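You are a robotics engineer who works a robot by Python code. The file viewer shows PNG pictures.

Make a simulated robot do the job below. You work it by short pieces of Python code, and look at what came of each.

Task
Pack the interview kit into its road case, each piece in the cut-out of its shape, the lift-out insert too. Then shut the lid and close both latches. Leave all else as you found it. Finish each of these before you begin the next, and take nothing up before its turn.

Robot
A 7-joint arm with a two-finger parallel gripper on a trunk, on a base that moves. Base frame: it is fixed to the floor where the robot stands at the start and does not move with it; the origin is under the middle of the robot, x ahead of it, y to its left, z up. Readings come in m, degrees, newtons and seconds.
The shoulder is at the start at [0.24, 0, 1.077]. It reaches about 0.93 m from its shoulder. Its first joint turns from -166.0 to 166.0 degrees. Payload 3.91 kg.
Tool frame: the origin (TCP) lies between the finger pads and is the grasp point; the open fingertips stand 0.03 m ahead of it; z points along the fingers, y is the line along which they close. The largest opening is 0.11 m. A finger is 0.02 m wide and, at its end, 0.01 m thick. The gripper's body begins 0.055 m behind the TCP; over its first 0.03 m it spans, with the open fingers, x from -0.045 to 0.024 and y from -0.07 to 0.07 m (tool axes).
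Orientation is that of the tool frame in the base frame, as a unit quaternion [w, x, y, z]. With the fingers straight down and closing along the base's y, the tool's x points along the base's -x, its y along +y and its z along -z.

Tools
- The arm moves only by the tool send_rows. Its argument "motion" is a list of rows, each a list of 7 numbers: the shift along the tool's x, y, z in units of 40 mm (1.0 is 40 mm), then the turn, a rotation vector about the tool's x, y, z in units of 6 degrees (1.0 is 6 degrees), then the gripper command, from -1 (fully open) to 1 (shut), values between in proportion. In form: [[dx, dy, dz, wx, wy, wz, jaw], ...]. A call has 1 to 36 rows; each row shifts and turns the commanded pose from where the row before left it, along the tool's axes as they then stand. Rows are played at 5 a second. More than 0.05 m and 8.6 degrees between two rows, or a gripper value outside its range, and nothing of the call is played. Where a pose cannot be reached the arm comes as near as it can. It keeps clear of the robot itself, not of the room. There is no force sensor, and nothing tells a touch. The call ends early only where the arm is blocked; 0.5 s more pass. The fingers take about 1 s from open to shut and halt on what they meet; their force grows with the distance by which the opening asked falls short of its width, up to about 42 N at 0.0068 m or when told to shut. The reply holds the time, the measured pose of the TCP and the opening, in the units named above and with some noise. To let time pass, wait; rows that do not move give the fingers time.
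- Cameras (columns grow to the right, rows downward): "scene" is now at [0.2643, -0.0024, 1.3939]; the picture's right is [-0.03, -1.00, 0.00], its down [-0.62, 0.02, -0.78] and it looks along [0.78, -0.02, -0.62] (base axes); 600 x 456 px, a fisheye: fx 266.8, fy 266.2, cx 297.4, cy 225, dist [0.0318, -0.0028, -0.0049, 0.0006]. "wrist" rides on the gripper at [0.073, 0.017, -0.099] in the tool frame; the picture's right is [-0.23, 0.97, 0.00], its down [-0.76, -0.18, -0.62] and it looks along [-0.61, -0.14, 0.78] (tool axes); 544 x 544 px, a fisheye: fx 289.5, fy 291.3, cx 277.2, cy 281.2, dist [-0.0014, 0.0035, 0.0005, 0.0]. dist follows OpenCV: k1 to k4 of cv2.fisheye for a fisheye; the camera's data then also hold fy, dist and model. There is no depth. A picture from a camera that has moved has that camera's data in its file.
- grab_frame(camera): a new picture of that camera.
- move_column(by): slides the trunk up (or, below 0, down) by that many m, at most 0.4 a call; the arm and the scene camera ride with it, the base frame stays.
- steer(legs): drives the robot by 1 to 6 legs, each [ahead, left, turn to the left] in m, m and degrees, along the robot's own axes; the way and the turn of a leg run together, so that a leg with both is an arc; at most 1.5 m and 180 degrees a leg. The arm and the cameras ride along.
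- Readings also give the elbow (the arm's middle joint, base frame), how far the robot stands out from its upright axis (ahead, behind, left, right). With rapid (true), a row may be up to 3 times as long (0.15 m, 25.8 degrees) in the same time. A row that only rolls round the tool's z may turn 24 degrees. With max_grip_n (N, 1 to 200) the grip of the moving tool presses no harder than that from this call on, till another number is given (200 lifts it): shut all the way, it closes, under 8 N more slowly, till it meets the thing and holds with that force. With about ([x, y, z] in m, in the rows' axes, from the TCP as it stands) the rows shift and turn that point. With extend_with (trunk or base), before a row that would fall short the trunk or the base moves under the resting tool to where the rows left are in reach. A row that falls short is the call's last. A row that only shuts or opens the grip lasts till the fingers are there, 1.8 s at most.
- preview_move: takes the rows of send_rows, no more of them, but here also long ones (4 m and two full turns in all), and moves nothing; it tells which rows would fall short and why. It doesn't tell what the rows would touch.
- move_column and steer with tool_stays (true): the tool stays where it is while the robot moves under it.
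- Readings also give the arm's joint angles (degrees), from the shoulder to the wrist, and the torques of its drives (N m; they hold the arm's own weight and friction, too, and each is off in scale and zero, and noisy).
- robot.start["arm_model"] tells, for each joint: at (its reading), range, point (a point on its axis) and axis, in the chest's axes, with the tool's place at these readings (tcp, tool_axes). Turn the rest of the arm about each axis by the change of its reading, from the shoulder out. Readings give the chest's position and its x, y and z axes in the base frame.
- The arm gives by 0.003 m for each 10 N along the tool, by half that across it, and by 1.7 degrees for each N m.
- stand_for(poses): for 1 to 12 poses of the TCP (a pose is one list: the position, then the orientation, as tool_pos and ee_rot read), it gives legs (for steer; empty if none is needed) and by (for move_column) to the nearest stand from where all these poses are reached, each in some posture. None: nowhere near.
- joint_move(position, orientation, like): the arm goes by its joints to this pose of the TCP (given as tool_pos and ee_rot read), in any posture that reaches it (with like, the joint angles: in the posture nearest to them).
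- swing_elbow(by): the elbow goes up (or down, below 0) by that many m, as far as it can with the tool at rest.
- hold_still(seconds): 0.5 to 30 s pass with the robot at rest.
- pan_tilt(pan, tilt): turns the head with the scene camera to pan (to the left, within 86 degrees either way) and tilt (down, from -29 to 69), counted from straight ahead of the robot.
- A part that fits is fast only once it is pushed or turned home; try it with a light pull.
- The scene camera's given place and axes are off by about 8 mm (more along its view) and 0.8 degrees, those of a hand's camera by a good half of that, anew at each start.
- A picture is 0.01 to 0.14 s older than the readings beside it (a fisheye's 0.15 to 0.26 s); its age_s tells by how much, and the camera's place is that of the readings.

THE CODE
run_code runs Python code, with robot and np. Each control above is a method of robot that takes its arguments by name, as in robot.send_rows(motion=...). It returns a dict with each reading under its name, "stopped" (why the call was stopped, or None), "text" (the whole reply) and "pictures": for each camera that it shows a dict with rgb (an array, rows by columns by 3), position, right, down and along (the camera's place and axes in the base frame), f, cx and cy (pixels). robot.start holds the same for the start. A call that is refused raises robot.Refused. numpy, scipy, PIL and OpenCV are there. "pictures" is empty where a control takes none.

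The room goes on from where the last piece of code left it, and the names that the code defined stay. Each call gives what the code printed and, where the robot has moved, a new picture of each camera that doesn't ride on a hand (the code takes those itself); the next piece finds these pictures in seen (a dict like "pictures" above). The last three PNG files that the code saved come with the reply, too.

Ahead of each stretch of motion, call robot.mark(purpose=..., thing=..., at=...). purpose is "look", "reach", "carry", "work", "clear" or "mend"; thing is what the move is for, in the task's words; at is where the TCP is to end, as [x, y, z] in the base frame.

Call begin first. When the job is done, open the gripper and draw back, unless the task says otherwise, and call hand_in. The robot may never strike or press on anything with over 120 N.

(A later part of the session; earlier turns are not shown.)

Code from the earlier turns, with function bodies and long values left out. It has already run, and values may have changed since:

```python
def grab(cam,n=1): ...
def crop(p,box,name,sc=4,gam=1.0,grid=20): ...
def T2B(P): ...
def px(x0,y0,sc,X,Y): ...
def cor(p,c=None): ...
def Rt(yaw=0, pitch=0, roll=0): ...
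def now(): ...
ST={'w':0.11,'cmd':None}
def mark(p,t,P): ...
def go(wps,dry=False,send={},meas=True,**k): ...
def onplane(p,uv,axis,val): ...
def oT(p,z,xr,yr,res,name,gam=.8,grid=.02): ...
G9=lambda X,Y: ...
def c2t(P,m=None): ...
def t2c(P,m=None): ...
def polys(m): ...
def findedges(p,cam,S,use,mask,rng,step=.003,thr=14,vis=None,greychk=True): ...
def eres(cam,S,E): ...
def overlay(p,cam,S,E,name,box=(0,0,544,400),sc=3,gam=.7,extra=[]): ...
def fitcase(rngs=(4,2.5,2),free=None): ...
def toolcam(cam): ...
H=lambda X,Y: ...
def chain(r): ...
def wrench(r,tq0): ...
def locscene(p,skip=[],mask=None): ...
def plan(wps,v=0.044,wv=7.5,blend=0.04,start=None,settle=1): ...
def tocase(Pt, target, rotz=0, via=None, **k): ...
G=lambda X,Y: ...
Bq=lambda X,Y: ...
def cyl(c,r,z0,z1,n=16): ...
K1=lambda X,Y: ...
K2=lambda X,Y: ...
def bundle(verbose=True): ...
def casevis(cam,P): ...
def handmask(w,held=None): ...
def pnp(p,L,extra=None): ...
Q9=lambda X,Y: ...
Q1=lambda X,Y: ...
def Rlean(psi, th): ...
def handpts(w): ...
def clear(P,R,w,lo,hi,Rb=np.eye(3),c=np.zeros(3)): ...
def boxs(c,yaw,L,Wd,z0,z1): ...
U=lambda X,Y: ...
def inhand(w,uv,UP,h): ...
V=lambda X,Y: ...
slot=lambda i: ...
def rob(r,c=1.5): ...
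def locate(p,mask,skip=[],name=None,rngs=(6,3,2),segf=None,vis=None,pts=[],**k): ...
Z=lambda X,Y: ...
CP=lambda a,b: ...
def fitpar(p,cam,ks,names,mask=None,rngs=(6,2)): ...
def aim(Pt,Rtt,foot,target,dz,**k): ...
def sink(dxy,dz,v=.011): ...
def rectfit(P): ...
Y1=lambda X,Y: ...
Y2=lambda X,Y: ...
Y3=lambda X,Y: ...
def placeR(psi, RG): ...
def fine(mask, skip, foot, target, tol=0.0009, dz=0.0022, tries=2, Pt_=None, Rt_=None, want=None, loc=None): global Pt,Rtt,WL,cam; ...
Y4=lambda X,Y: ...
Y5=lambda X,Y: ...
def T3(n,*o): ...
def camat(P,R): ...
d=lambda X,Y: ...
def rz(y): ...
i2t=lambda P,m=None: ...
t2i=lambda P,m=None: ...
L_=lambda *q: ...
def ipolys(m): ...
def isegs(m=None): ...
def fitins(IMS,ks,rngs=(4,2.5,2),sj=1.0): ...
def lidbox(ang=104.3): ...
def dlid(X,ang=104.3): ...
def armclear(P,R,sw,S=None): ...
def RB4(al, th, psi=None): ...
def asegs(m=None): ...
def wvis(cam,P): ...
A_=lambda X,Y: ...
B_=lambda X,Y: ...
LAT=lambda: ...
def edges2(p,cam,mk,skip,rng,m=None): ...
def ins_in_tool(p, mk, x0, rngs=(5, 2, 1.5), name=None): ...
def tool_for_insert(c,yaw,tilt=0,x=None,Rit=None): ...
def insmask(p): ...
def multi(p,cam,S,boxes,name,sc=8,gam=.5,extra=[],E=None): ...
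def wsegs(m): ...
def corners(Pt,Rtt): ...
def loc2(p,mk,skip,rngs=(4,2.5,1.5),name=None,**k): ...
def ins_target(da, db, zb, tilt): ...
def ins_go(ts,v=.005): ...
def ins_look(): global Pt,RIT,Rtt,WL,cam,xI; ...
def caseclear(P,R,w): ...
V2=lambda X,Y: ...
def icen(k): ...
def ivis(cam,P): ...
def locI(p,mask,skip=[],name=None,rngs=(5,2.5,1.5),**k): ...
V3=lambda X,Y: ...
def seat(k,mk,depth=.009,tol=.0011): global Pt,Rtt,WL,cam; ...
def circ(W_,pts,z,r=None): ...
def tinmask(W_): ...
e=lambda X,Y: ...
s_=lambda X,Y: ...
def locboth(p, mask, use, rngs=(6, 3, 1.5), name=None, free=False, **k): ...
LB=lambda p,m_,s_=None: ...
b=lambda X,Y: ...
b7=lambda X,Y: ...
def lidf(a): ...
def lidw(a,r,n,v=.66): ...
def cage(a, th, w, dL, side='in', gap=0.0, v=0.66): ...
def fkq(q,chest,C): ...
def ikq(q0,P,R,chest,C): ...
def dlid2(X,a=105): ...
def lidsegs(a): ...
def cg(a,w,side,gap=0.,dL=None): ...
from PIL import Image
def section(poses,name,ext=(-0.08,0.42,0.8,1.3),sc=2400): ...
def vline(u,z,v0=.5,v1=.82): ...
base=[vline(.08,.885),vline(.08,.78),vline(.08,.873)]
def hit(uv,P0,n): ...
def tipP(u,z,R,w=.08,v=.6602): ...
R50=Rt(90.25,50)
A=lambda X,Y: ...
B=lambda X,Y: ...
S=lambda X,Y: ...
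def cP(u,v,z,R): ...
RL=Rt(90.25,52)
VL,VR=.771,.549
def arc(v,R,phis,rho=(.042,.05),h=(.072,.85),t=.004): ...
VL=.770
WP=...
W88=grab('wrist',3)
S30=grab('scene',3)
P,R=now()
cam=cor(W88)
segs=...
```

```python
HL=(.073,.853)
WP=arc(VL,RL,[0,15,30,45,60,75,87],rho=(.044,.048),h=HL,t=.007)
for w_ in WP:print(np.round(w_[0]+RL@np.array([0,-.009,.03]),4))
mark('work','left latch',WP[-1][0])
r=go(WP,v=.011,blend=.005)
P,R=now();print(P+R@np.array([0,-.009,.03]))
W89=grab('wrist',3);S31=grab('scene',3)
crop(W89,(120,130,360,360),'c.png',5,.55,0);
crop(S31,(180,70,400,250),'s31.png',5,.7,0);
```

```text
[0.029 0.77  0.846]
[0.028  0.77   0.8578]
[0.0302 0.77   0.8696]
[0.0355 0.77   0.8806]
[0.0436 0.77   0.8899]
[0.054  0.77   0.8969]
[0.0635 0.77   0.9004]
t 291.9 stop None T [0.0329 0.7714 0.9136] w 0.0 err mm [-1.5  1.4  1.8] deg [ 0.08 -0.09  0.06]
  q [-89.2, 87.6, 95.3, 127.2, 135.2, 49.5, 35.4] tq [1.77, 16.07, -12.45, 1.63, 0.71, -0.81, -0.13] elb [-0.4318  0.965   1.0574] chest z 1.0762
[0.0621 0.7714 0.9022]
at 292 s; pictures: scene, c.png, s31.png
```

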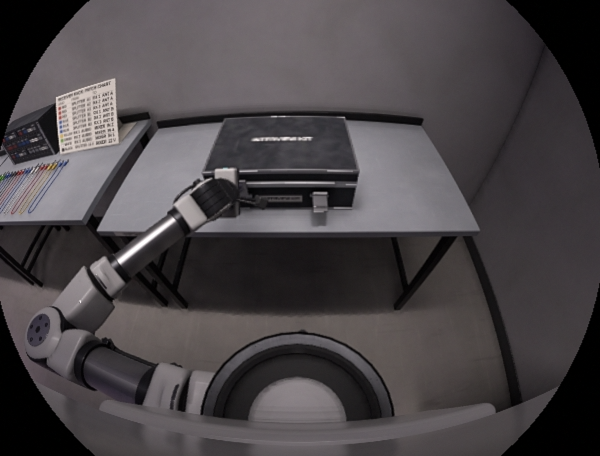

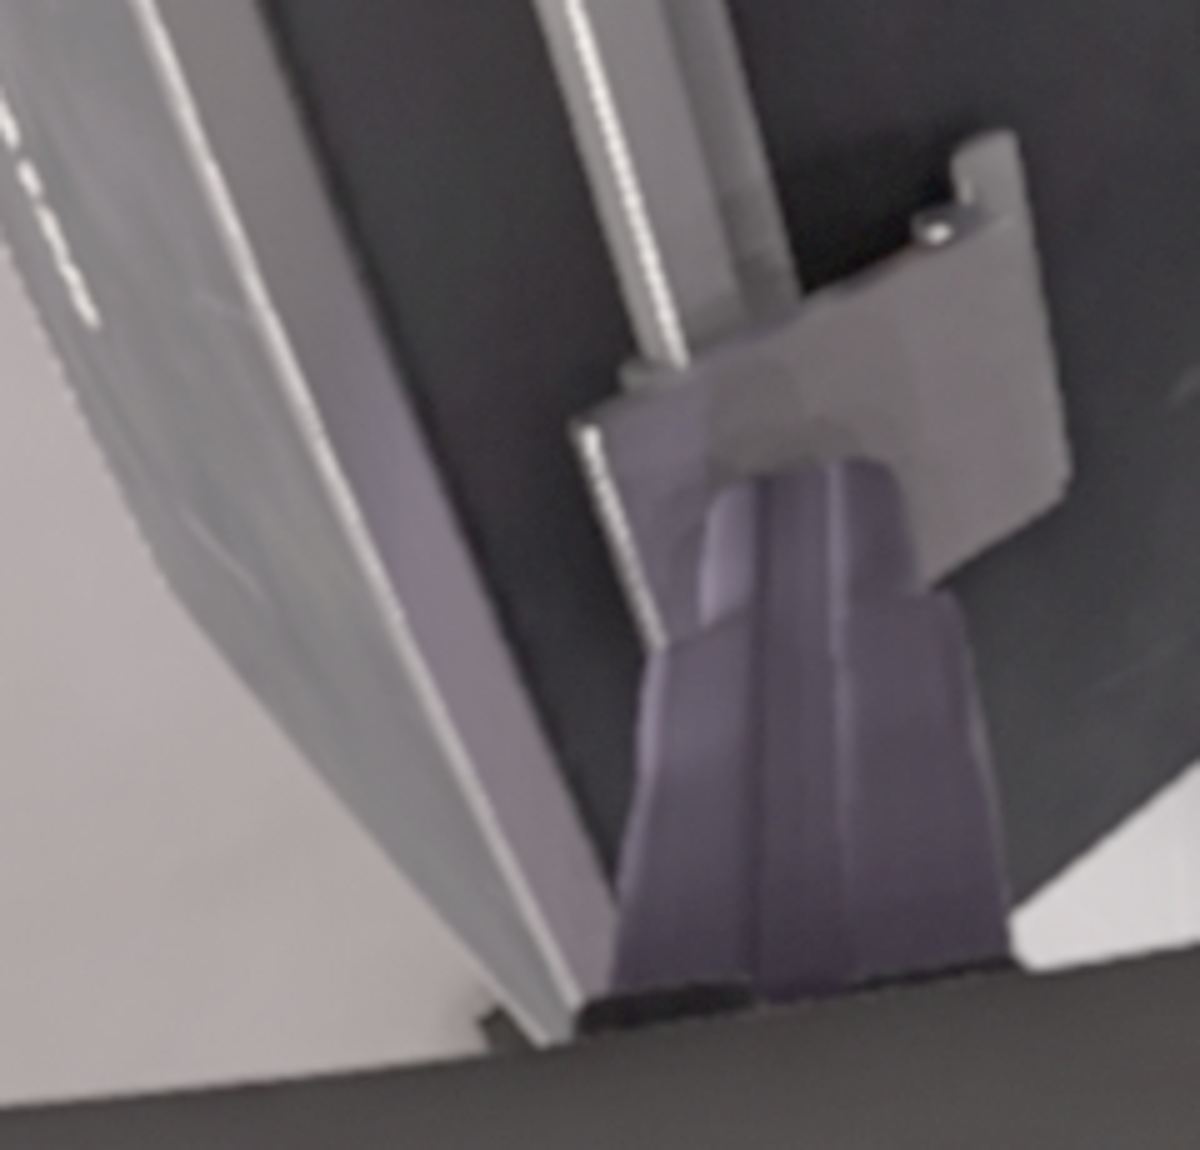

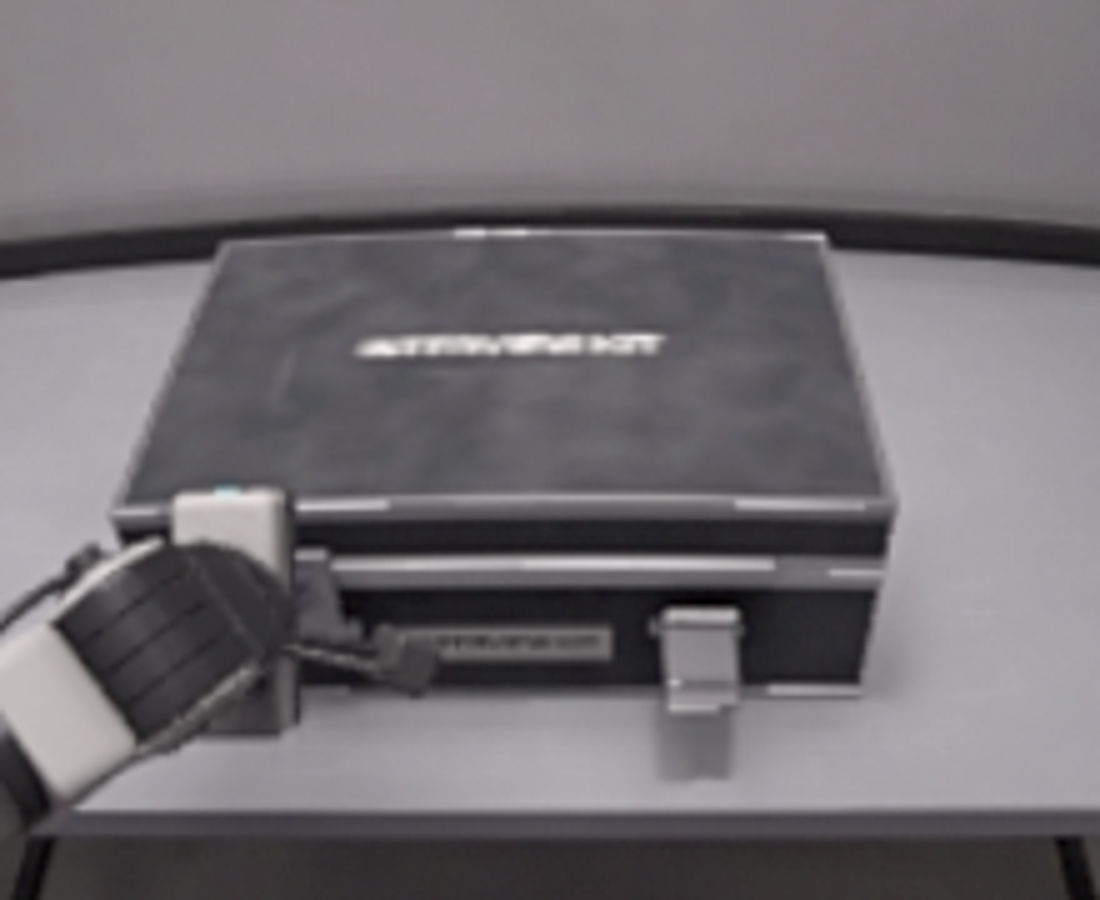

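```python
crop(W89,(220,145,340,255),'c.png',10,.55,0)
for nm,XY in [('tip outer',(592,430)),('tip inner',(573,422)),('root outer',(1022,205)),('hook end',(625,375)),('barrel',(932,228))]:
    print(nm,[np.round(onplane(W89,px(120,130,5,*XY),1,v)[[0,2]],4) for v in (.748,.7495,.751)])
for nm,XY in [('root far',(1070,478))]:
    print(nm,[np.round(onplane(W89,px(120,130,5,*XY),1,v)[[0,2]],4) for v in (.788,.7895,.791)])
T3('barrel',(W89,px(120,130,5,932,228)),(W88,px(150,170,7,178,335)))
T3('bracket',(W89,px(120,130,5,1012,132)),(W88,px(150,170,7,330,176)))
for XY in [(575,10),(625,200),(680,355)]:print('lip top edge',np.round(onplane(W89,px(120,130,5,*XY),2,.8955),4),np.round(onplane(W89,px(120,130,5,*XY),2,.897),4))
```

```text
tip outer [array([0.0588, 0.9164]), array([0.0621, 0.915 ]), array([0.0653, 0.9136])]
tip inner [array([0.0626, 0.9165]), array([0.066 , 0.9151]), array([0.0694, 0.9136])]
root outer [array([0.0611, 0.8546]), array([0.0644, 0.8515]), array([0.0678, 0.8484])]
hook end [array([0.067 , 0.9074]), array([0.0705, 0.9058]), array([0.074 , 0.9041])]
barrel [array([0.066 , 0.8647]), array([0.0695, 0.8619]), array([0.073 , 0.8591])]
root far [array([0.064 , 0.8512]), array([0.0659, 0.8493]), array([0.0679, 0.8475])]
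barrel [0.0716 0.7494 0.8603] [[-0.4, -1.5], [0.5, 1.4]]
bracket [0.0757 0.7437 0.8406] [[-0.3, -1.1], [0.4, 1.1]]
lip top edge [0.0776 0.7121 0.8955] [0.0747 0.7117 0.897 ]
lip top edge [0.0789 0.7342 0.8955] [0.076  0.7334 0.897 ]
lip top edge [0.0768 0.7531 0.8955] [0.074  0.7519 0.897 ]
at 292 s; pictures: c.png
```

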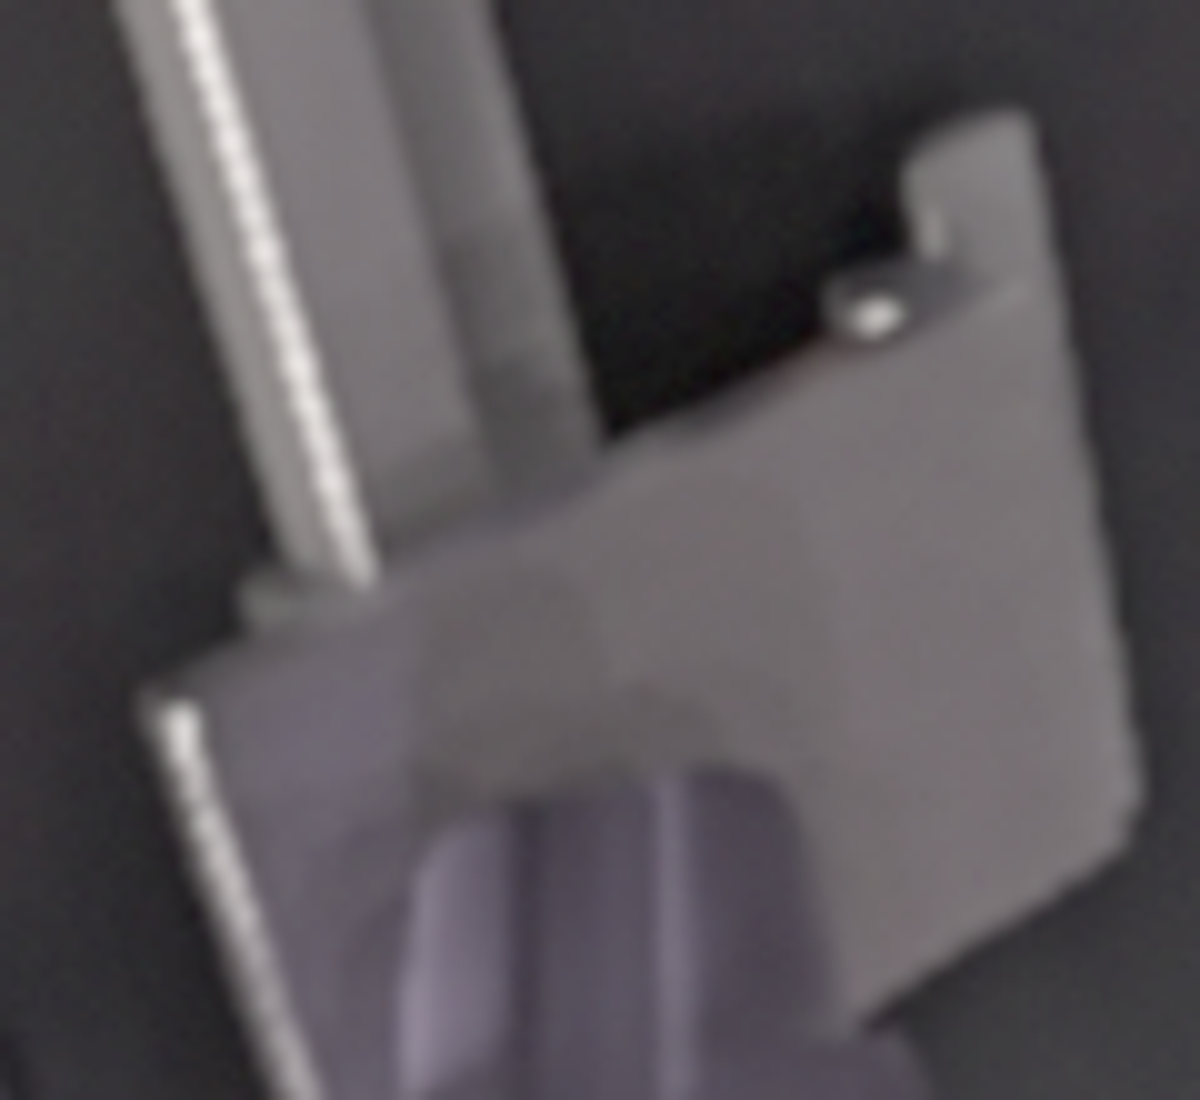

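```python
Pp=cP(.0695,VL+.001,.902,RL)
mark('work','left latch',Pp)
r=go([(Pp,RL,0.)],v=.004)
P,R=now();print(P+R@np.array([0,-.009,.03]))
W90=grab('wrist',3);S32=grab('scene',3)
crop(W90,(220,145,340,255),'c.png',10,.55,0);
crop(S32,(180,70,400,250),'s31.png',5,.7,0);
```

```text
t 292.6 stop None T [0.0363 0.7699 0.9127] w 0.0 err mm [-4.  -1.1 -0.7] deg [0.06 0.3  0.01]
  q [-88.6, 87.8, 95.2, 126.5, 134.6, 49.6, 35.6] tq [3.26, 17.25, -14.9, -1.2, 1.59, -2.1, -0.13] elb [-0.4287  0.964   1.0584] chest z 1.0781
[0.0654 0.7699 0.9011]
at 293 s; pictures: scene, c.png, s31.png
```

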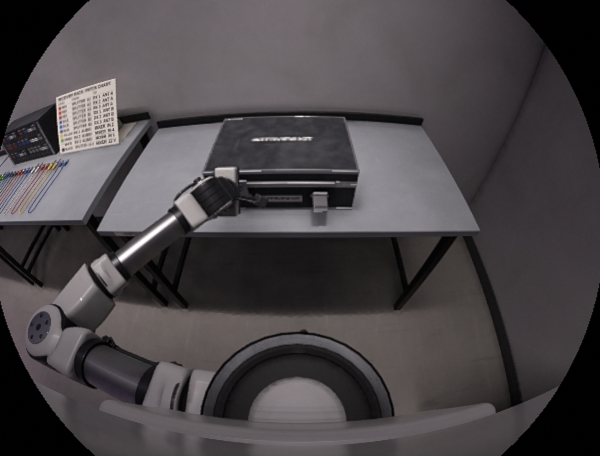

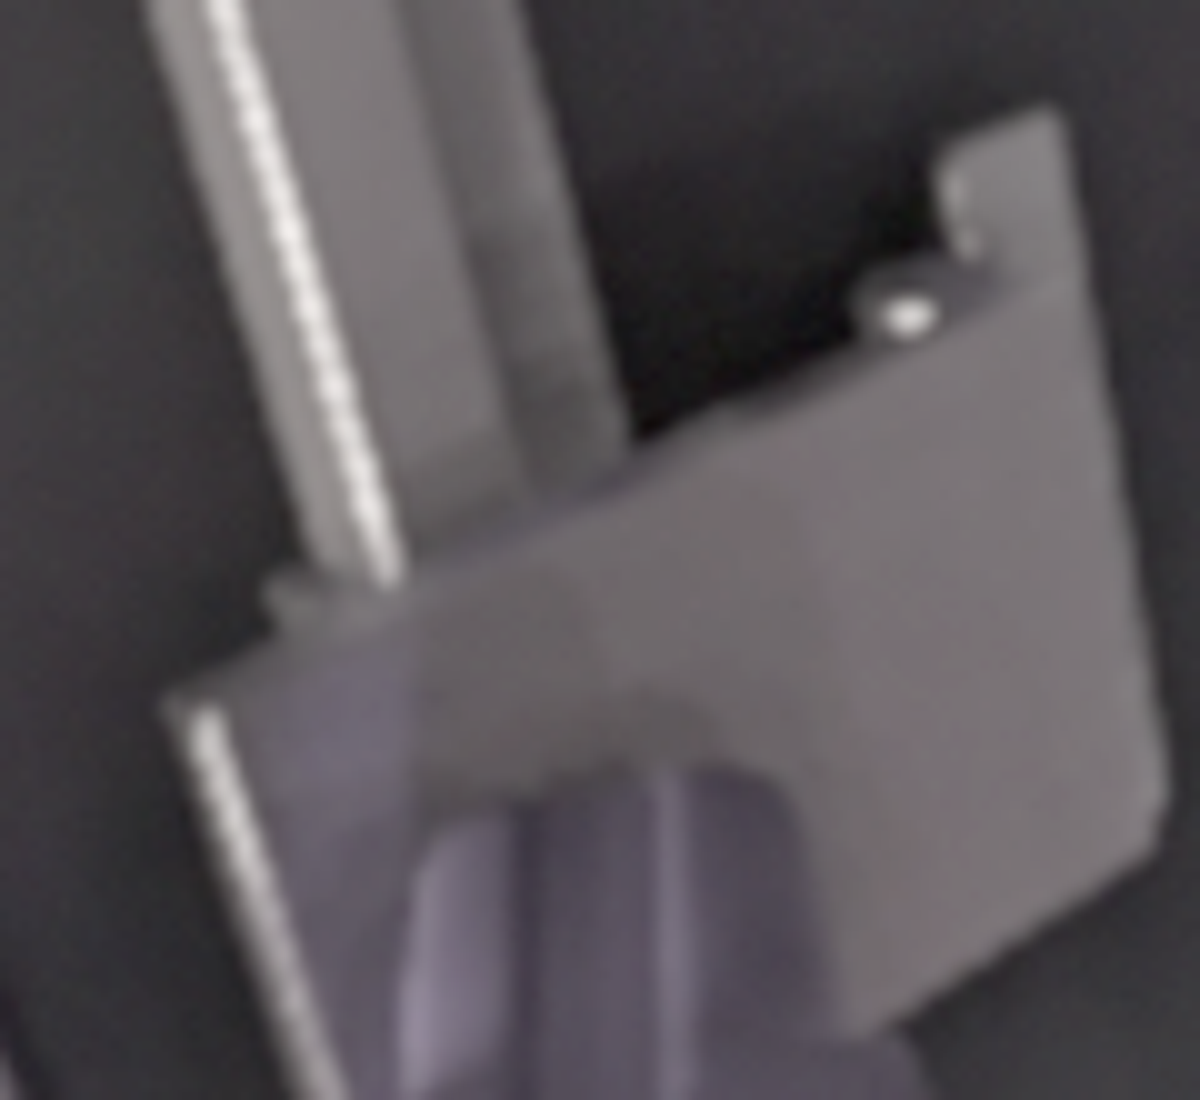

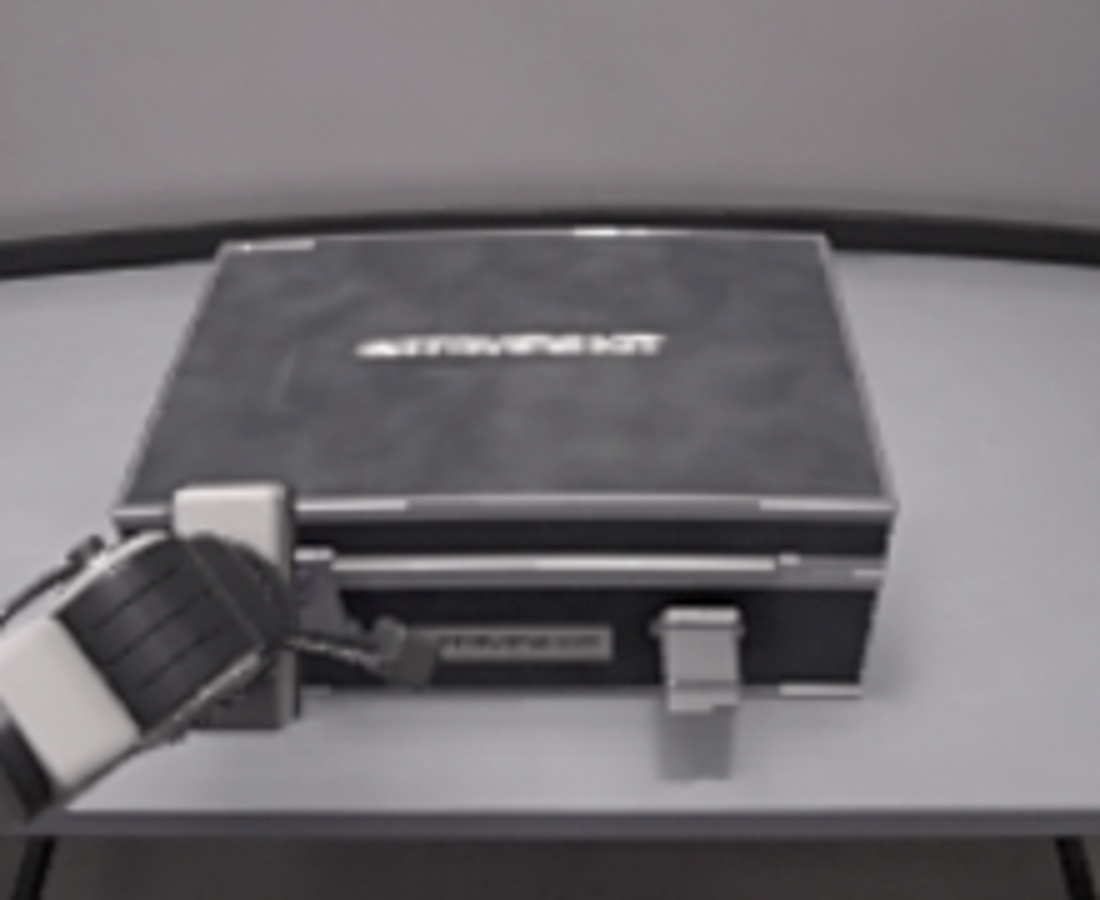

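```python
WP=[(cP(.03,VL-.012,.903,RL),RL,0.),(cP(-.008,VR+.06,.882,RL),RL,0.),(cP(-.005,VR,.832,RL),RL,0.),(cP(.022,VR,.828,RL),RL,0.)]
rows,_,_=plan(WP,v=.036,blend=.025,start=now())
t=robot.preview_move(motion=rows)['text'];print(len(rows),t)
for p,Rr in ST['poses']:print(np.round(p+Rr@np.array([0,-.009,.03]),4))
if 'every row is in reach' in t:
    mark('reach','right latch',WP[-1][0])
    r=go(WP,v=.036,blend=.025)
    W91=grab('wrist',3);S33=grab('scene',3)
    Image.fromarray(W91['rgb']).resize((1088,1088),Image.LANCZOS).save('w91.png')
    crop(S33,(180,70,400,250),'s33.png',5,.7,0);
```

```text
12 every row is in reach
[0.0466 0.7636 0.9021]
[0.0262 0.7428 0.9009]
[0.018  0.711  0.8964]
[0.0099 0.6791 0.8919]
[0.0017 0.6472 0.8874]
[-0.0054  0.6159  0.8812]
[-0.007   0.5885  0.8649]
[-0.0057  0.563   0.8437]
[0.0037 0.5494 0.831 ]
[0.0181 0.549  0.8286]
[0.022 0.549 0.828]
t 295.3 stop None T [-0.0013  0.5492  0.8377] w 0.0 err mm [ 5.9  0.3 -1.6] deg [ 0.08 -0.51 -0.06]
  q [-60.2, 78.5, 107.0, 136.2, 162.6, 78.8, 4.5] tq [1.68, 14.4, -10.62, 4.04, 0.92, -0.31, -0.13] elb [-0.2696  0.893   0.994 ] chest z 1.0765
at 295 s; pictures: scene, w91.png, s33.png
```

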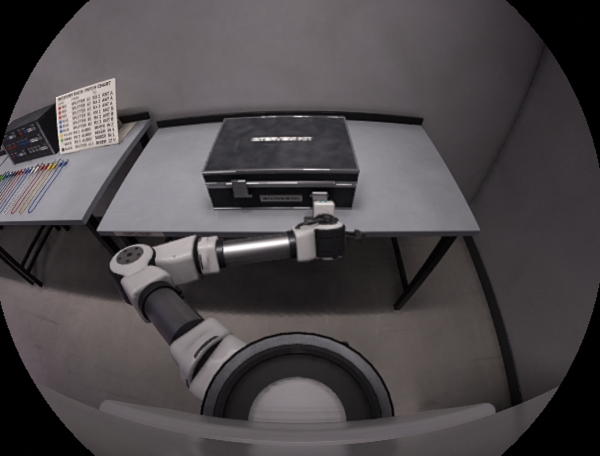

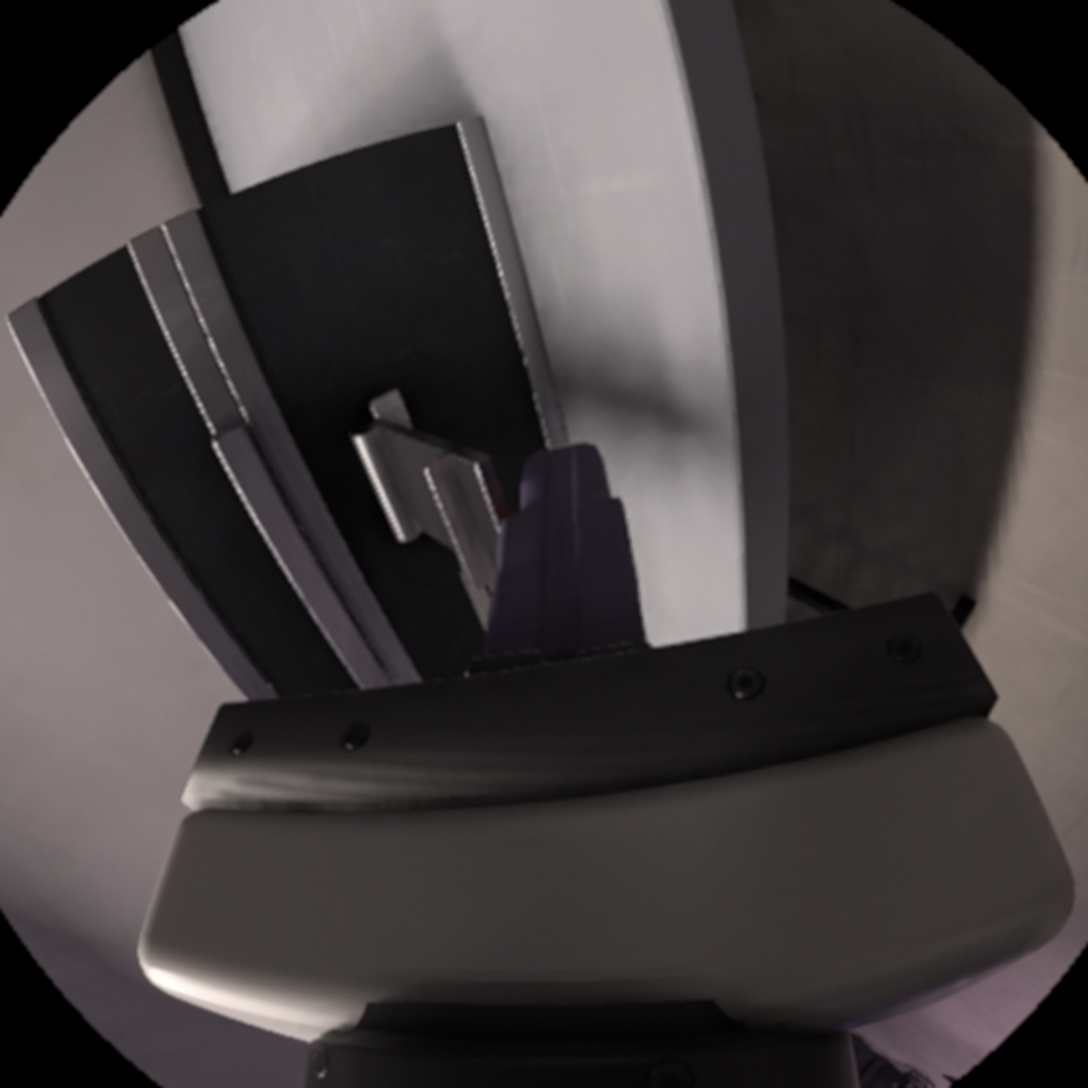

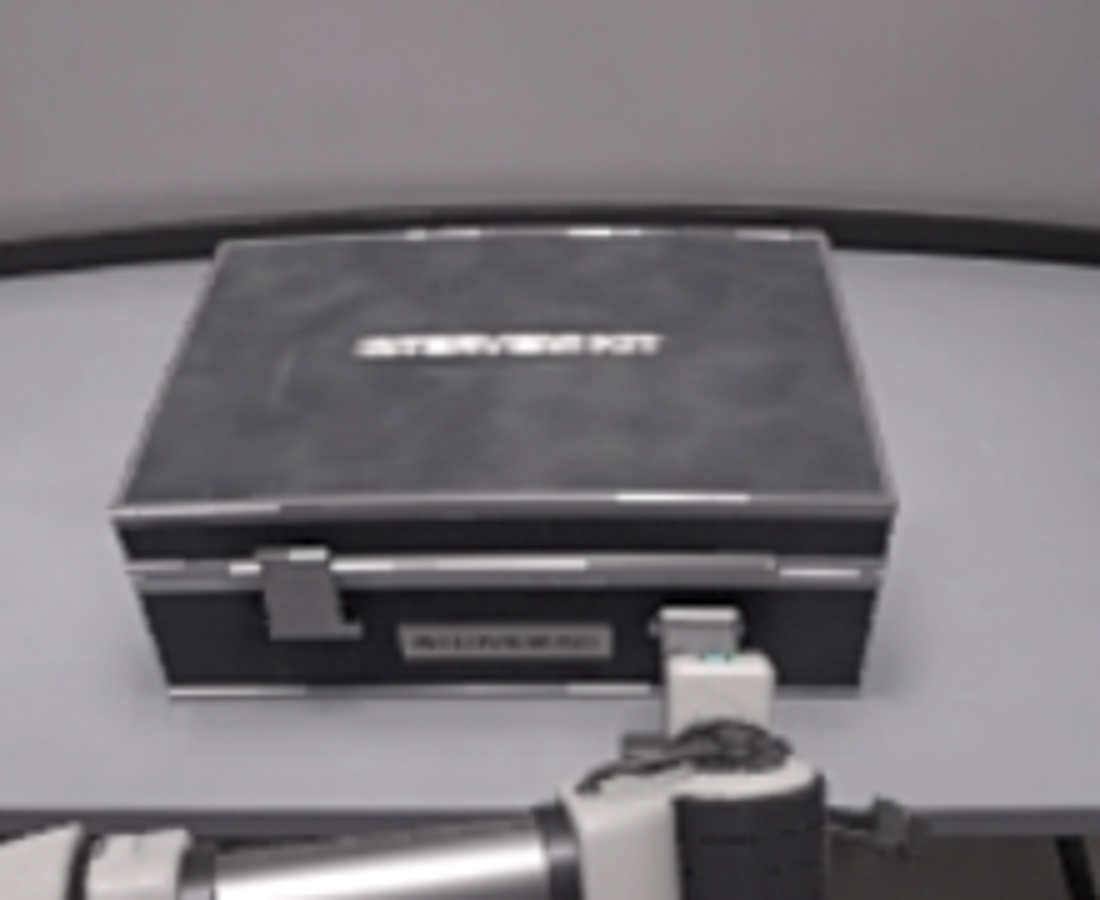

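```python
WP=arc(VR,RL,[0,15,30,45,60,75],rho=(.044,.048),h=HL,t=.007)+[(cP(.0685,VR,.901,RL),RL,0.)]
rows,_,_=plan(WP,v=.011,blend=.005,start=now())
t=robot.preview_move(motion=rows)['text'];print(len(rows),t)
if 'every row is in reach' in t:
    mark('work','right latch',WP[-1][0])
    r=go(WP,v=.011,blend=.005)
    P,R=now();print(P+R@np.array([0,-.009,.03]))
    W92=grab('wrist',3);S34=grab('scene',3)
    crop(W92,(220,145,340,255),'c.png',10,.55,0);
    crop(S34,(180,70,400,250),'s34.png',5,.7,0);
```

```text
12 every row is in reach
t 297.8 stop None T [0.0358 0.5485 0.912 ] w 0.0 err mm [-3.5 -0.4 -0.4] deg [ 0.06  0.22 -0.03]
  q [-57.2, 84.1, 93.8, 132.5, 147.6, 79.4, 9.9] tq [1.73, 17.35, -12.57, 0.97, 1.54, -0.6, -0.17] elb [-0.2499  0.8884  1.0372] chest z 1.0765
[0.0649 0.5486 0.9005]
at 298 s; pictures: scene, c.png, s34.png
```

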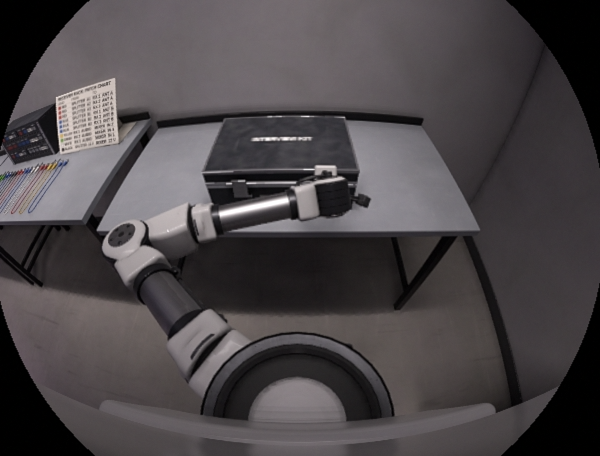

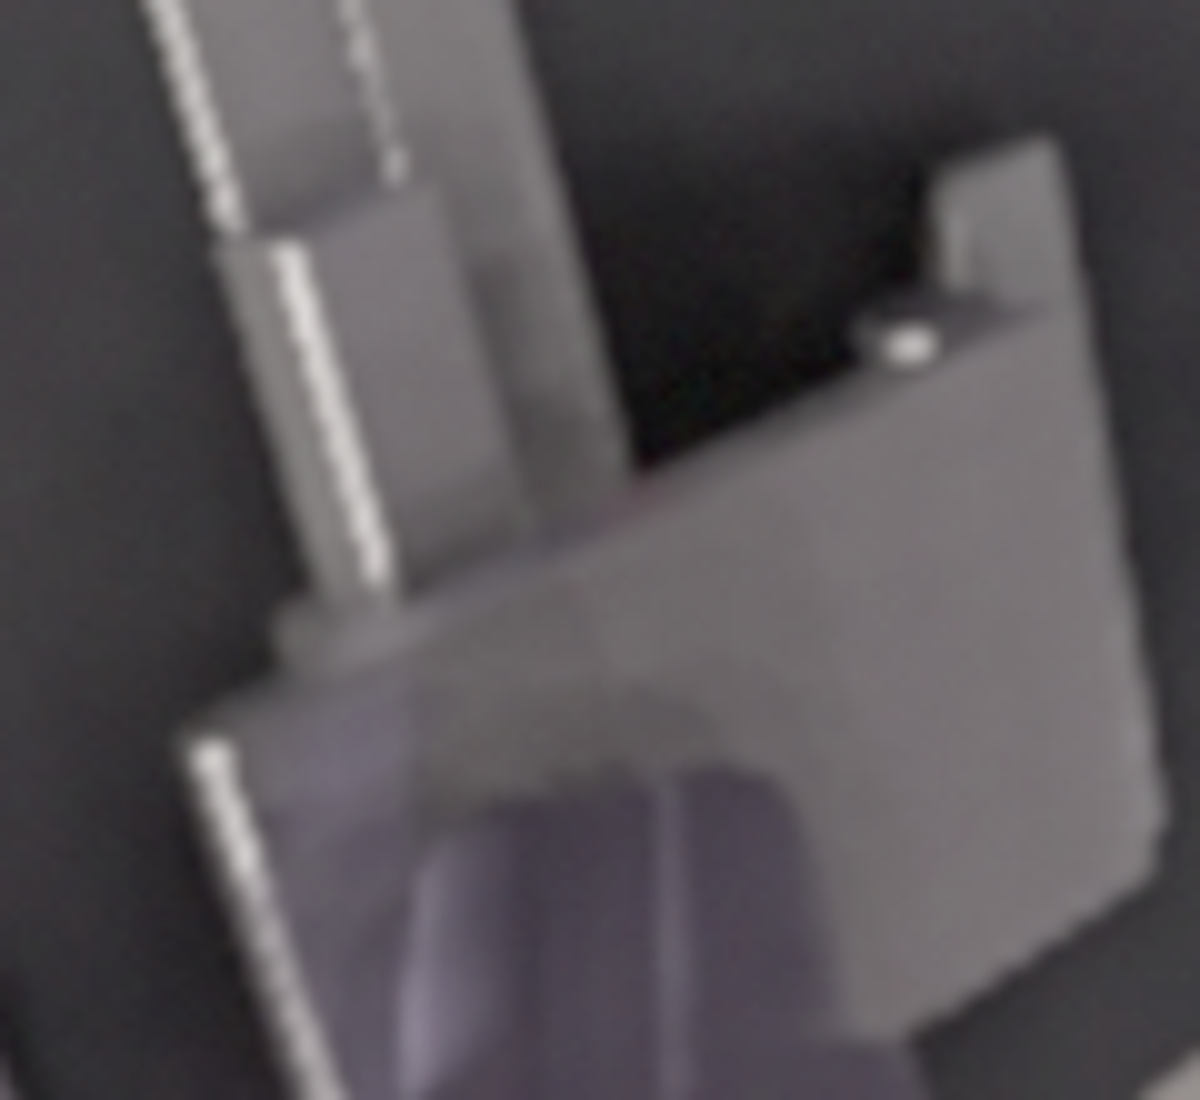

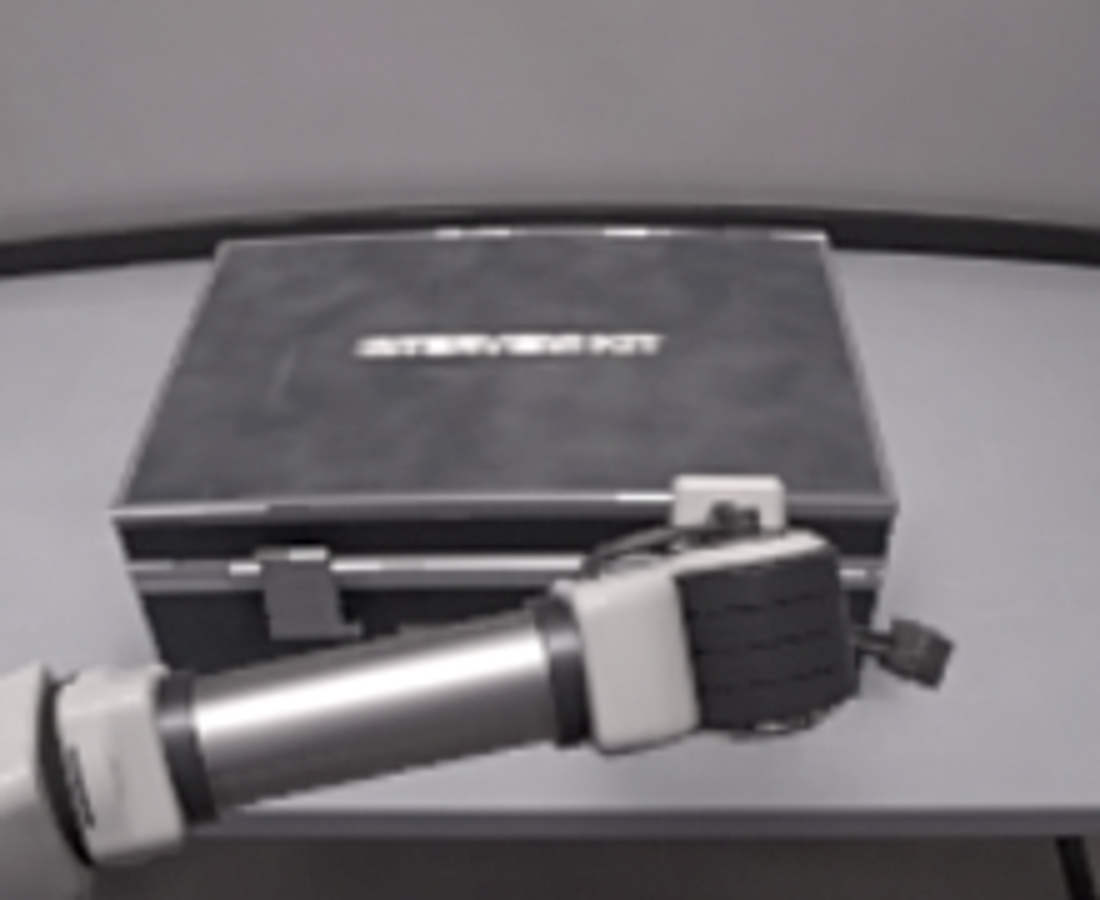

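```python
P,R=now()
RE=Rt(90.25,42)
WP=[(P+[-.04,0,.022],RL,0.),(np.array([-.03,.53,1.05]),RE,.11)]
rows,_,_=plan(WP,v=.034,blend=.025,start=now())
t=robot.preview_move(motion=rows)['text'];print(len(rows),t)
if 'every row is in reach' in t:
    mark('clear','road case',WP[-1][0])
    r=go(WP,v=.034,blend=.025)
    W93=grab('wrist',3);S35=grab('scene',3)
    crop(W93,(0,0,544,544),'w93.png',2,.7,0);
    crop(S35,(180,70,400,250),'s35.png',5,.7,0);
```

```text
8 every row is in reach
t 299.9 stop None T [-0.0272  0.5332  1.0517] w 0.1095 err mm [2.8 3.2 1.7] deg [ 0.16 -0.2  -0.09]
  q [-54.1, 95.1, 68.5, 135.0, 112.9, 94.3, 12.0] tq [1.41, 15.25, -10.54, -1.35, 0.88, -0.19, -0.18] elb [-0.2386  0.8774  1.1225] chest z 1.0765
at 300 s; pictures: scene, w93.png, s35.png
```

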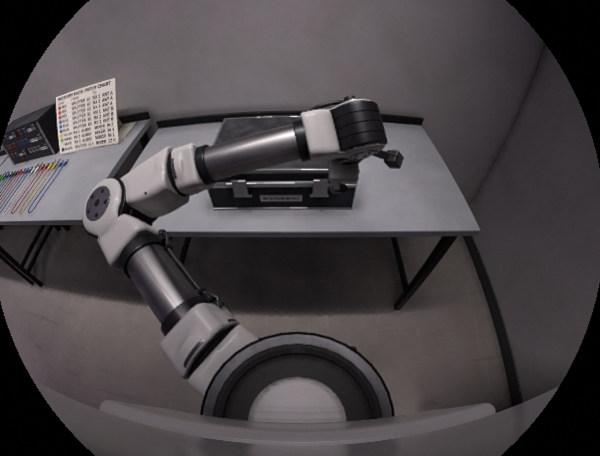

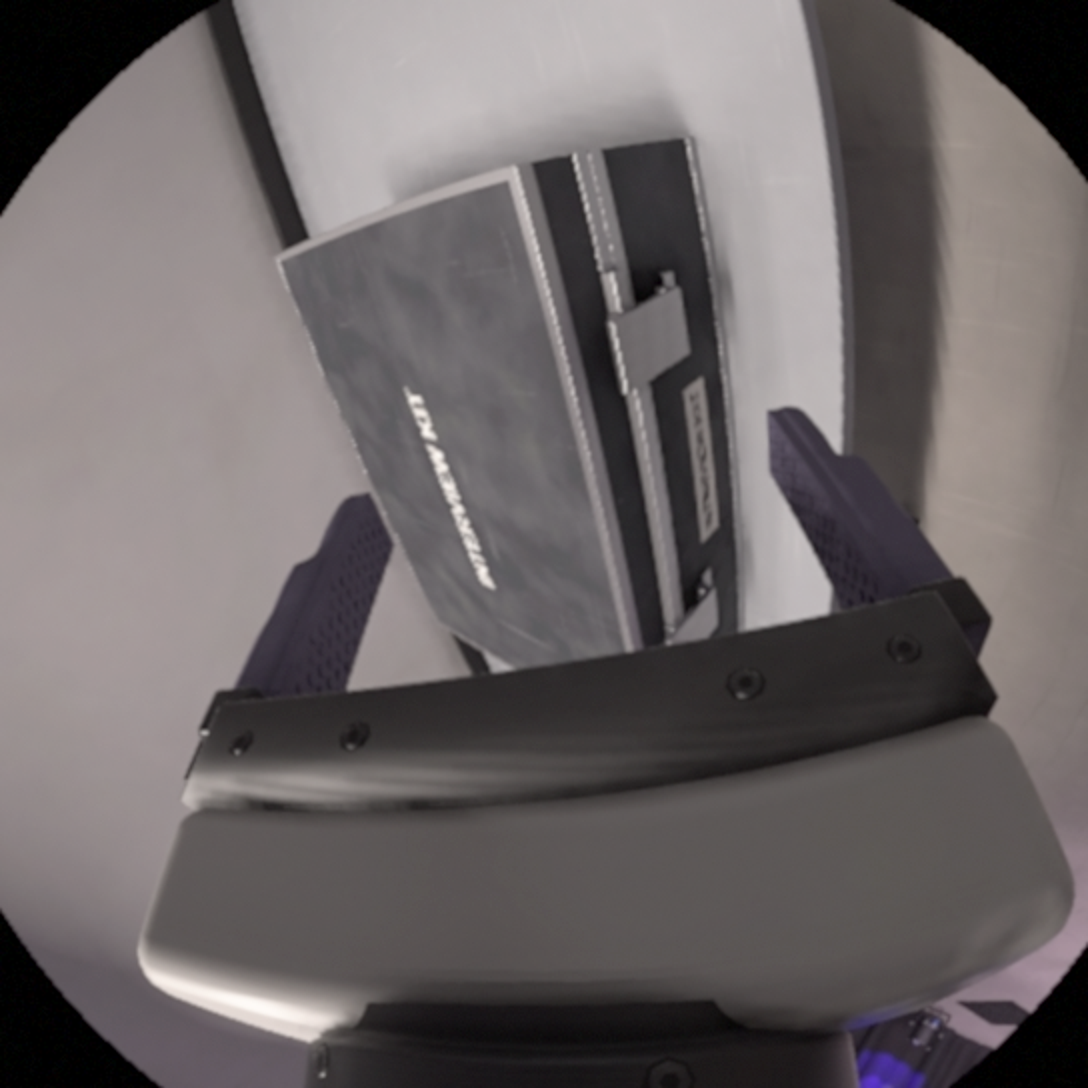

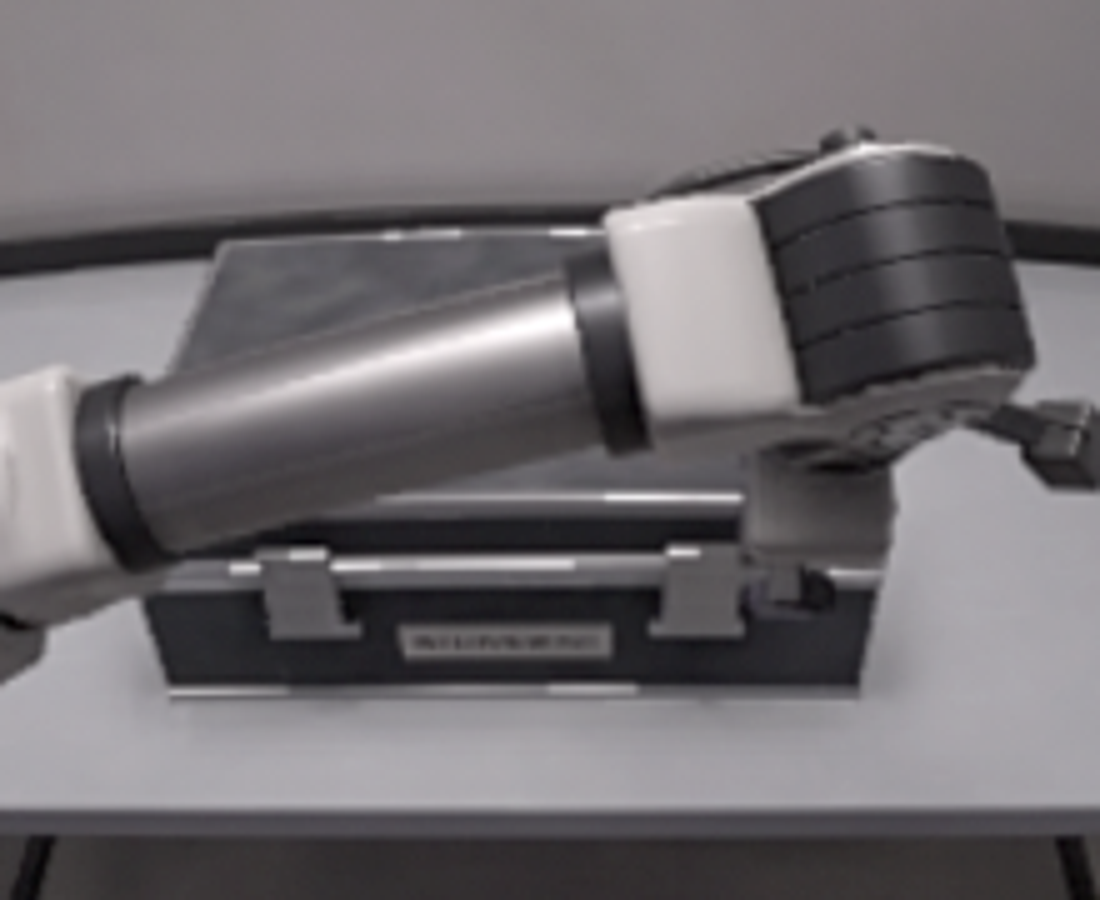

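Request:
hand_in()

```text
Handed in.
```

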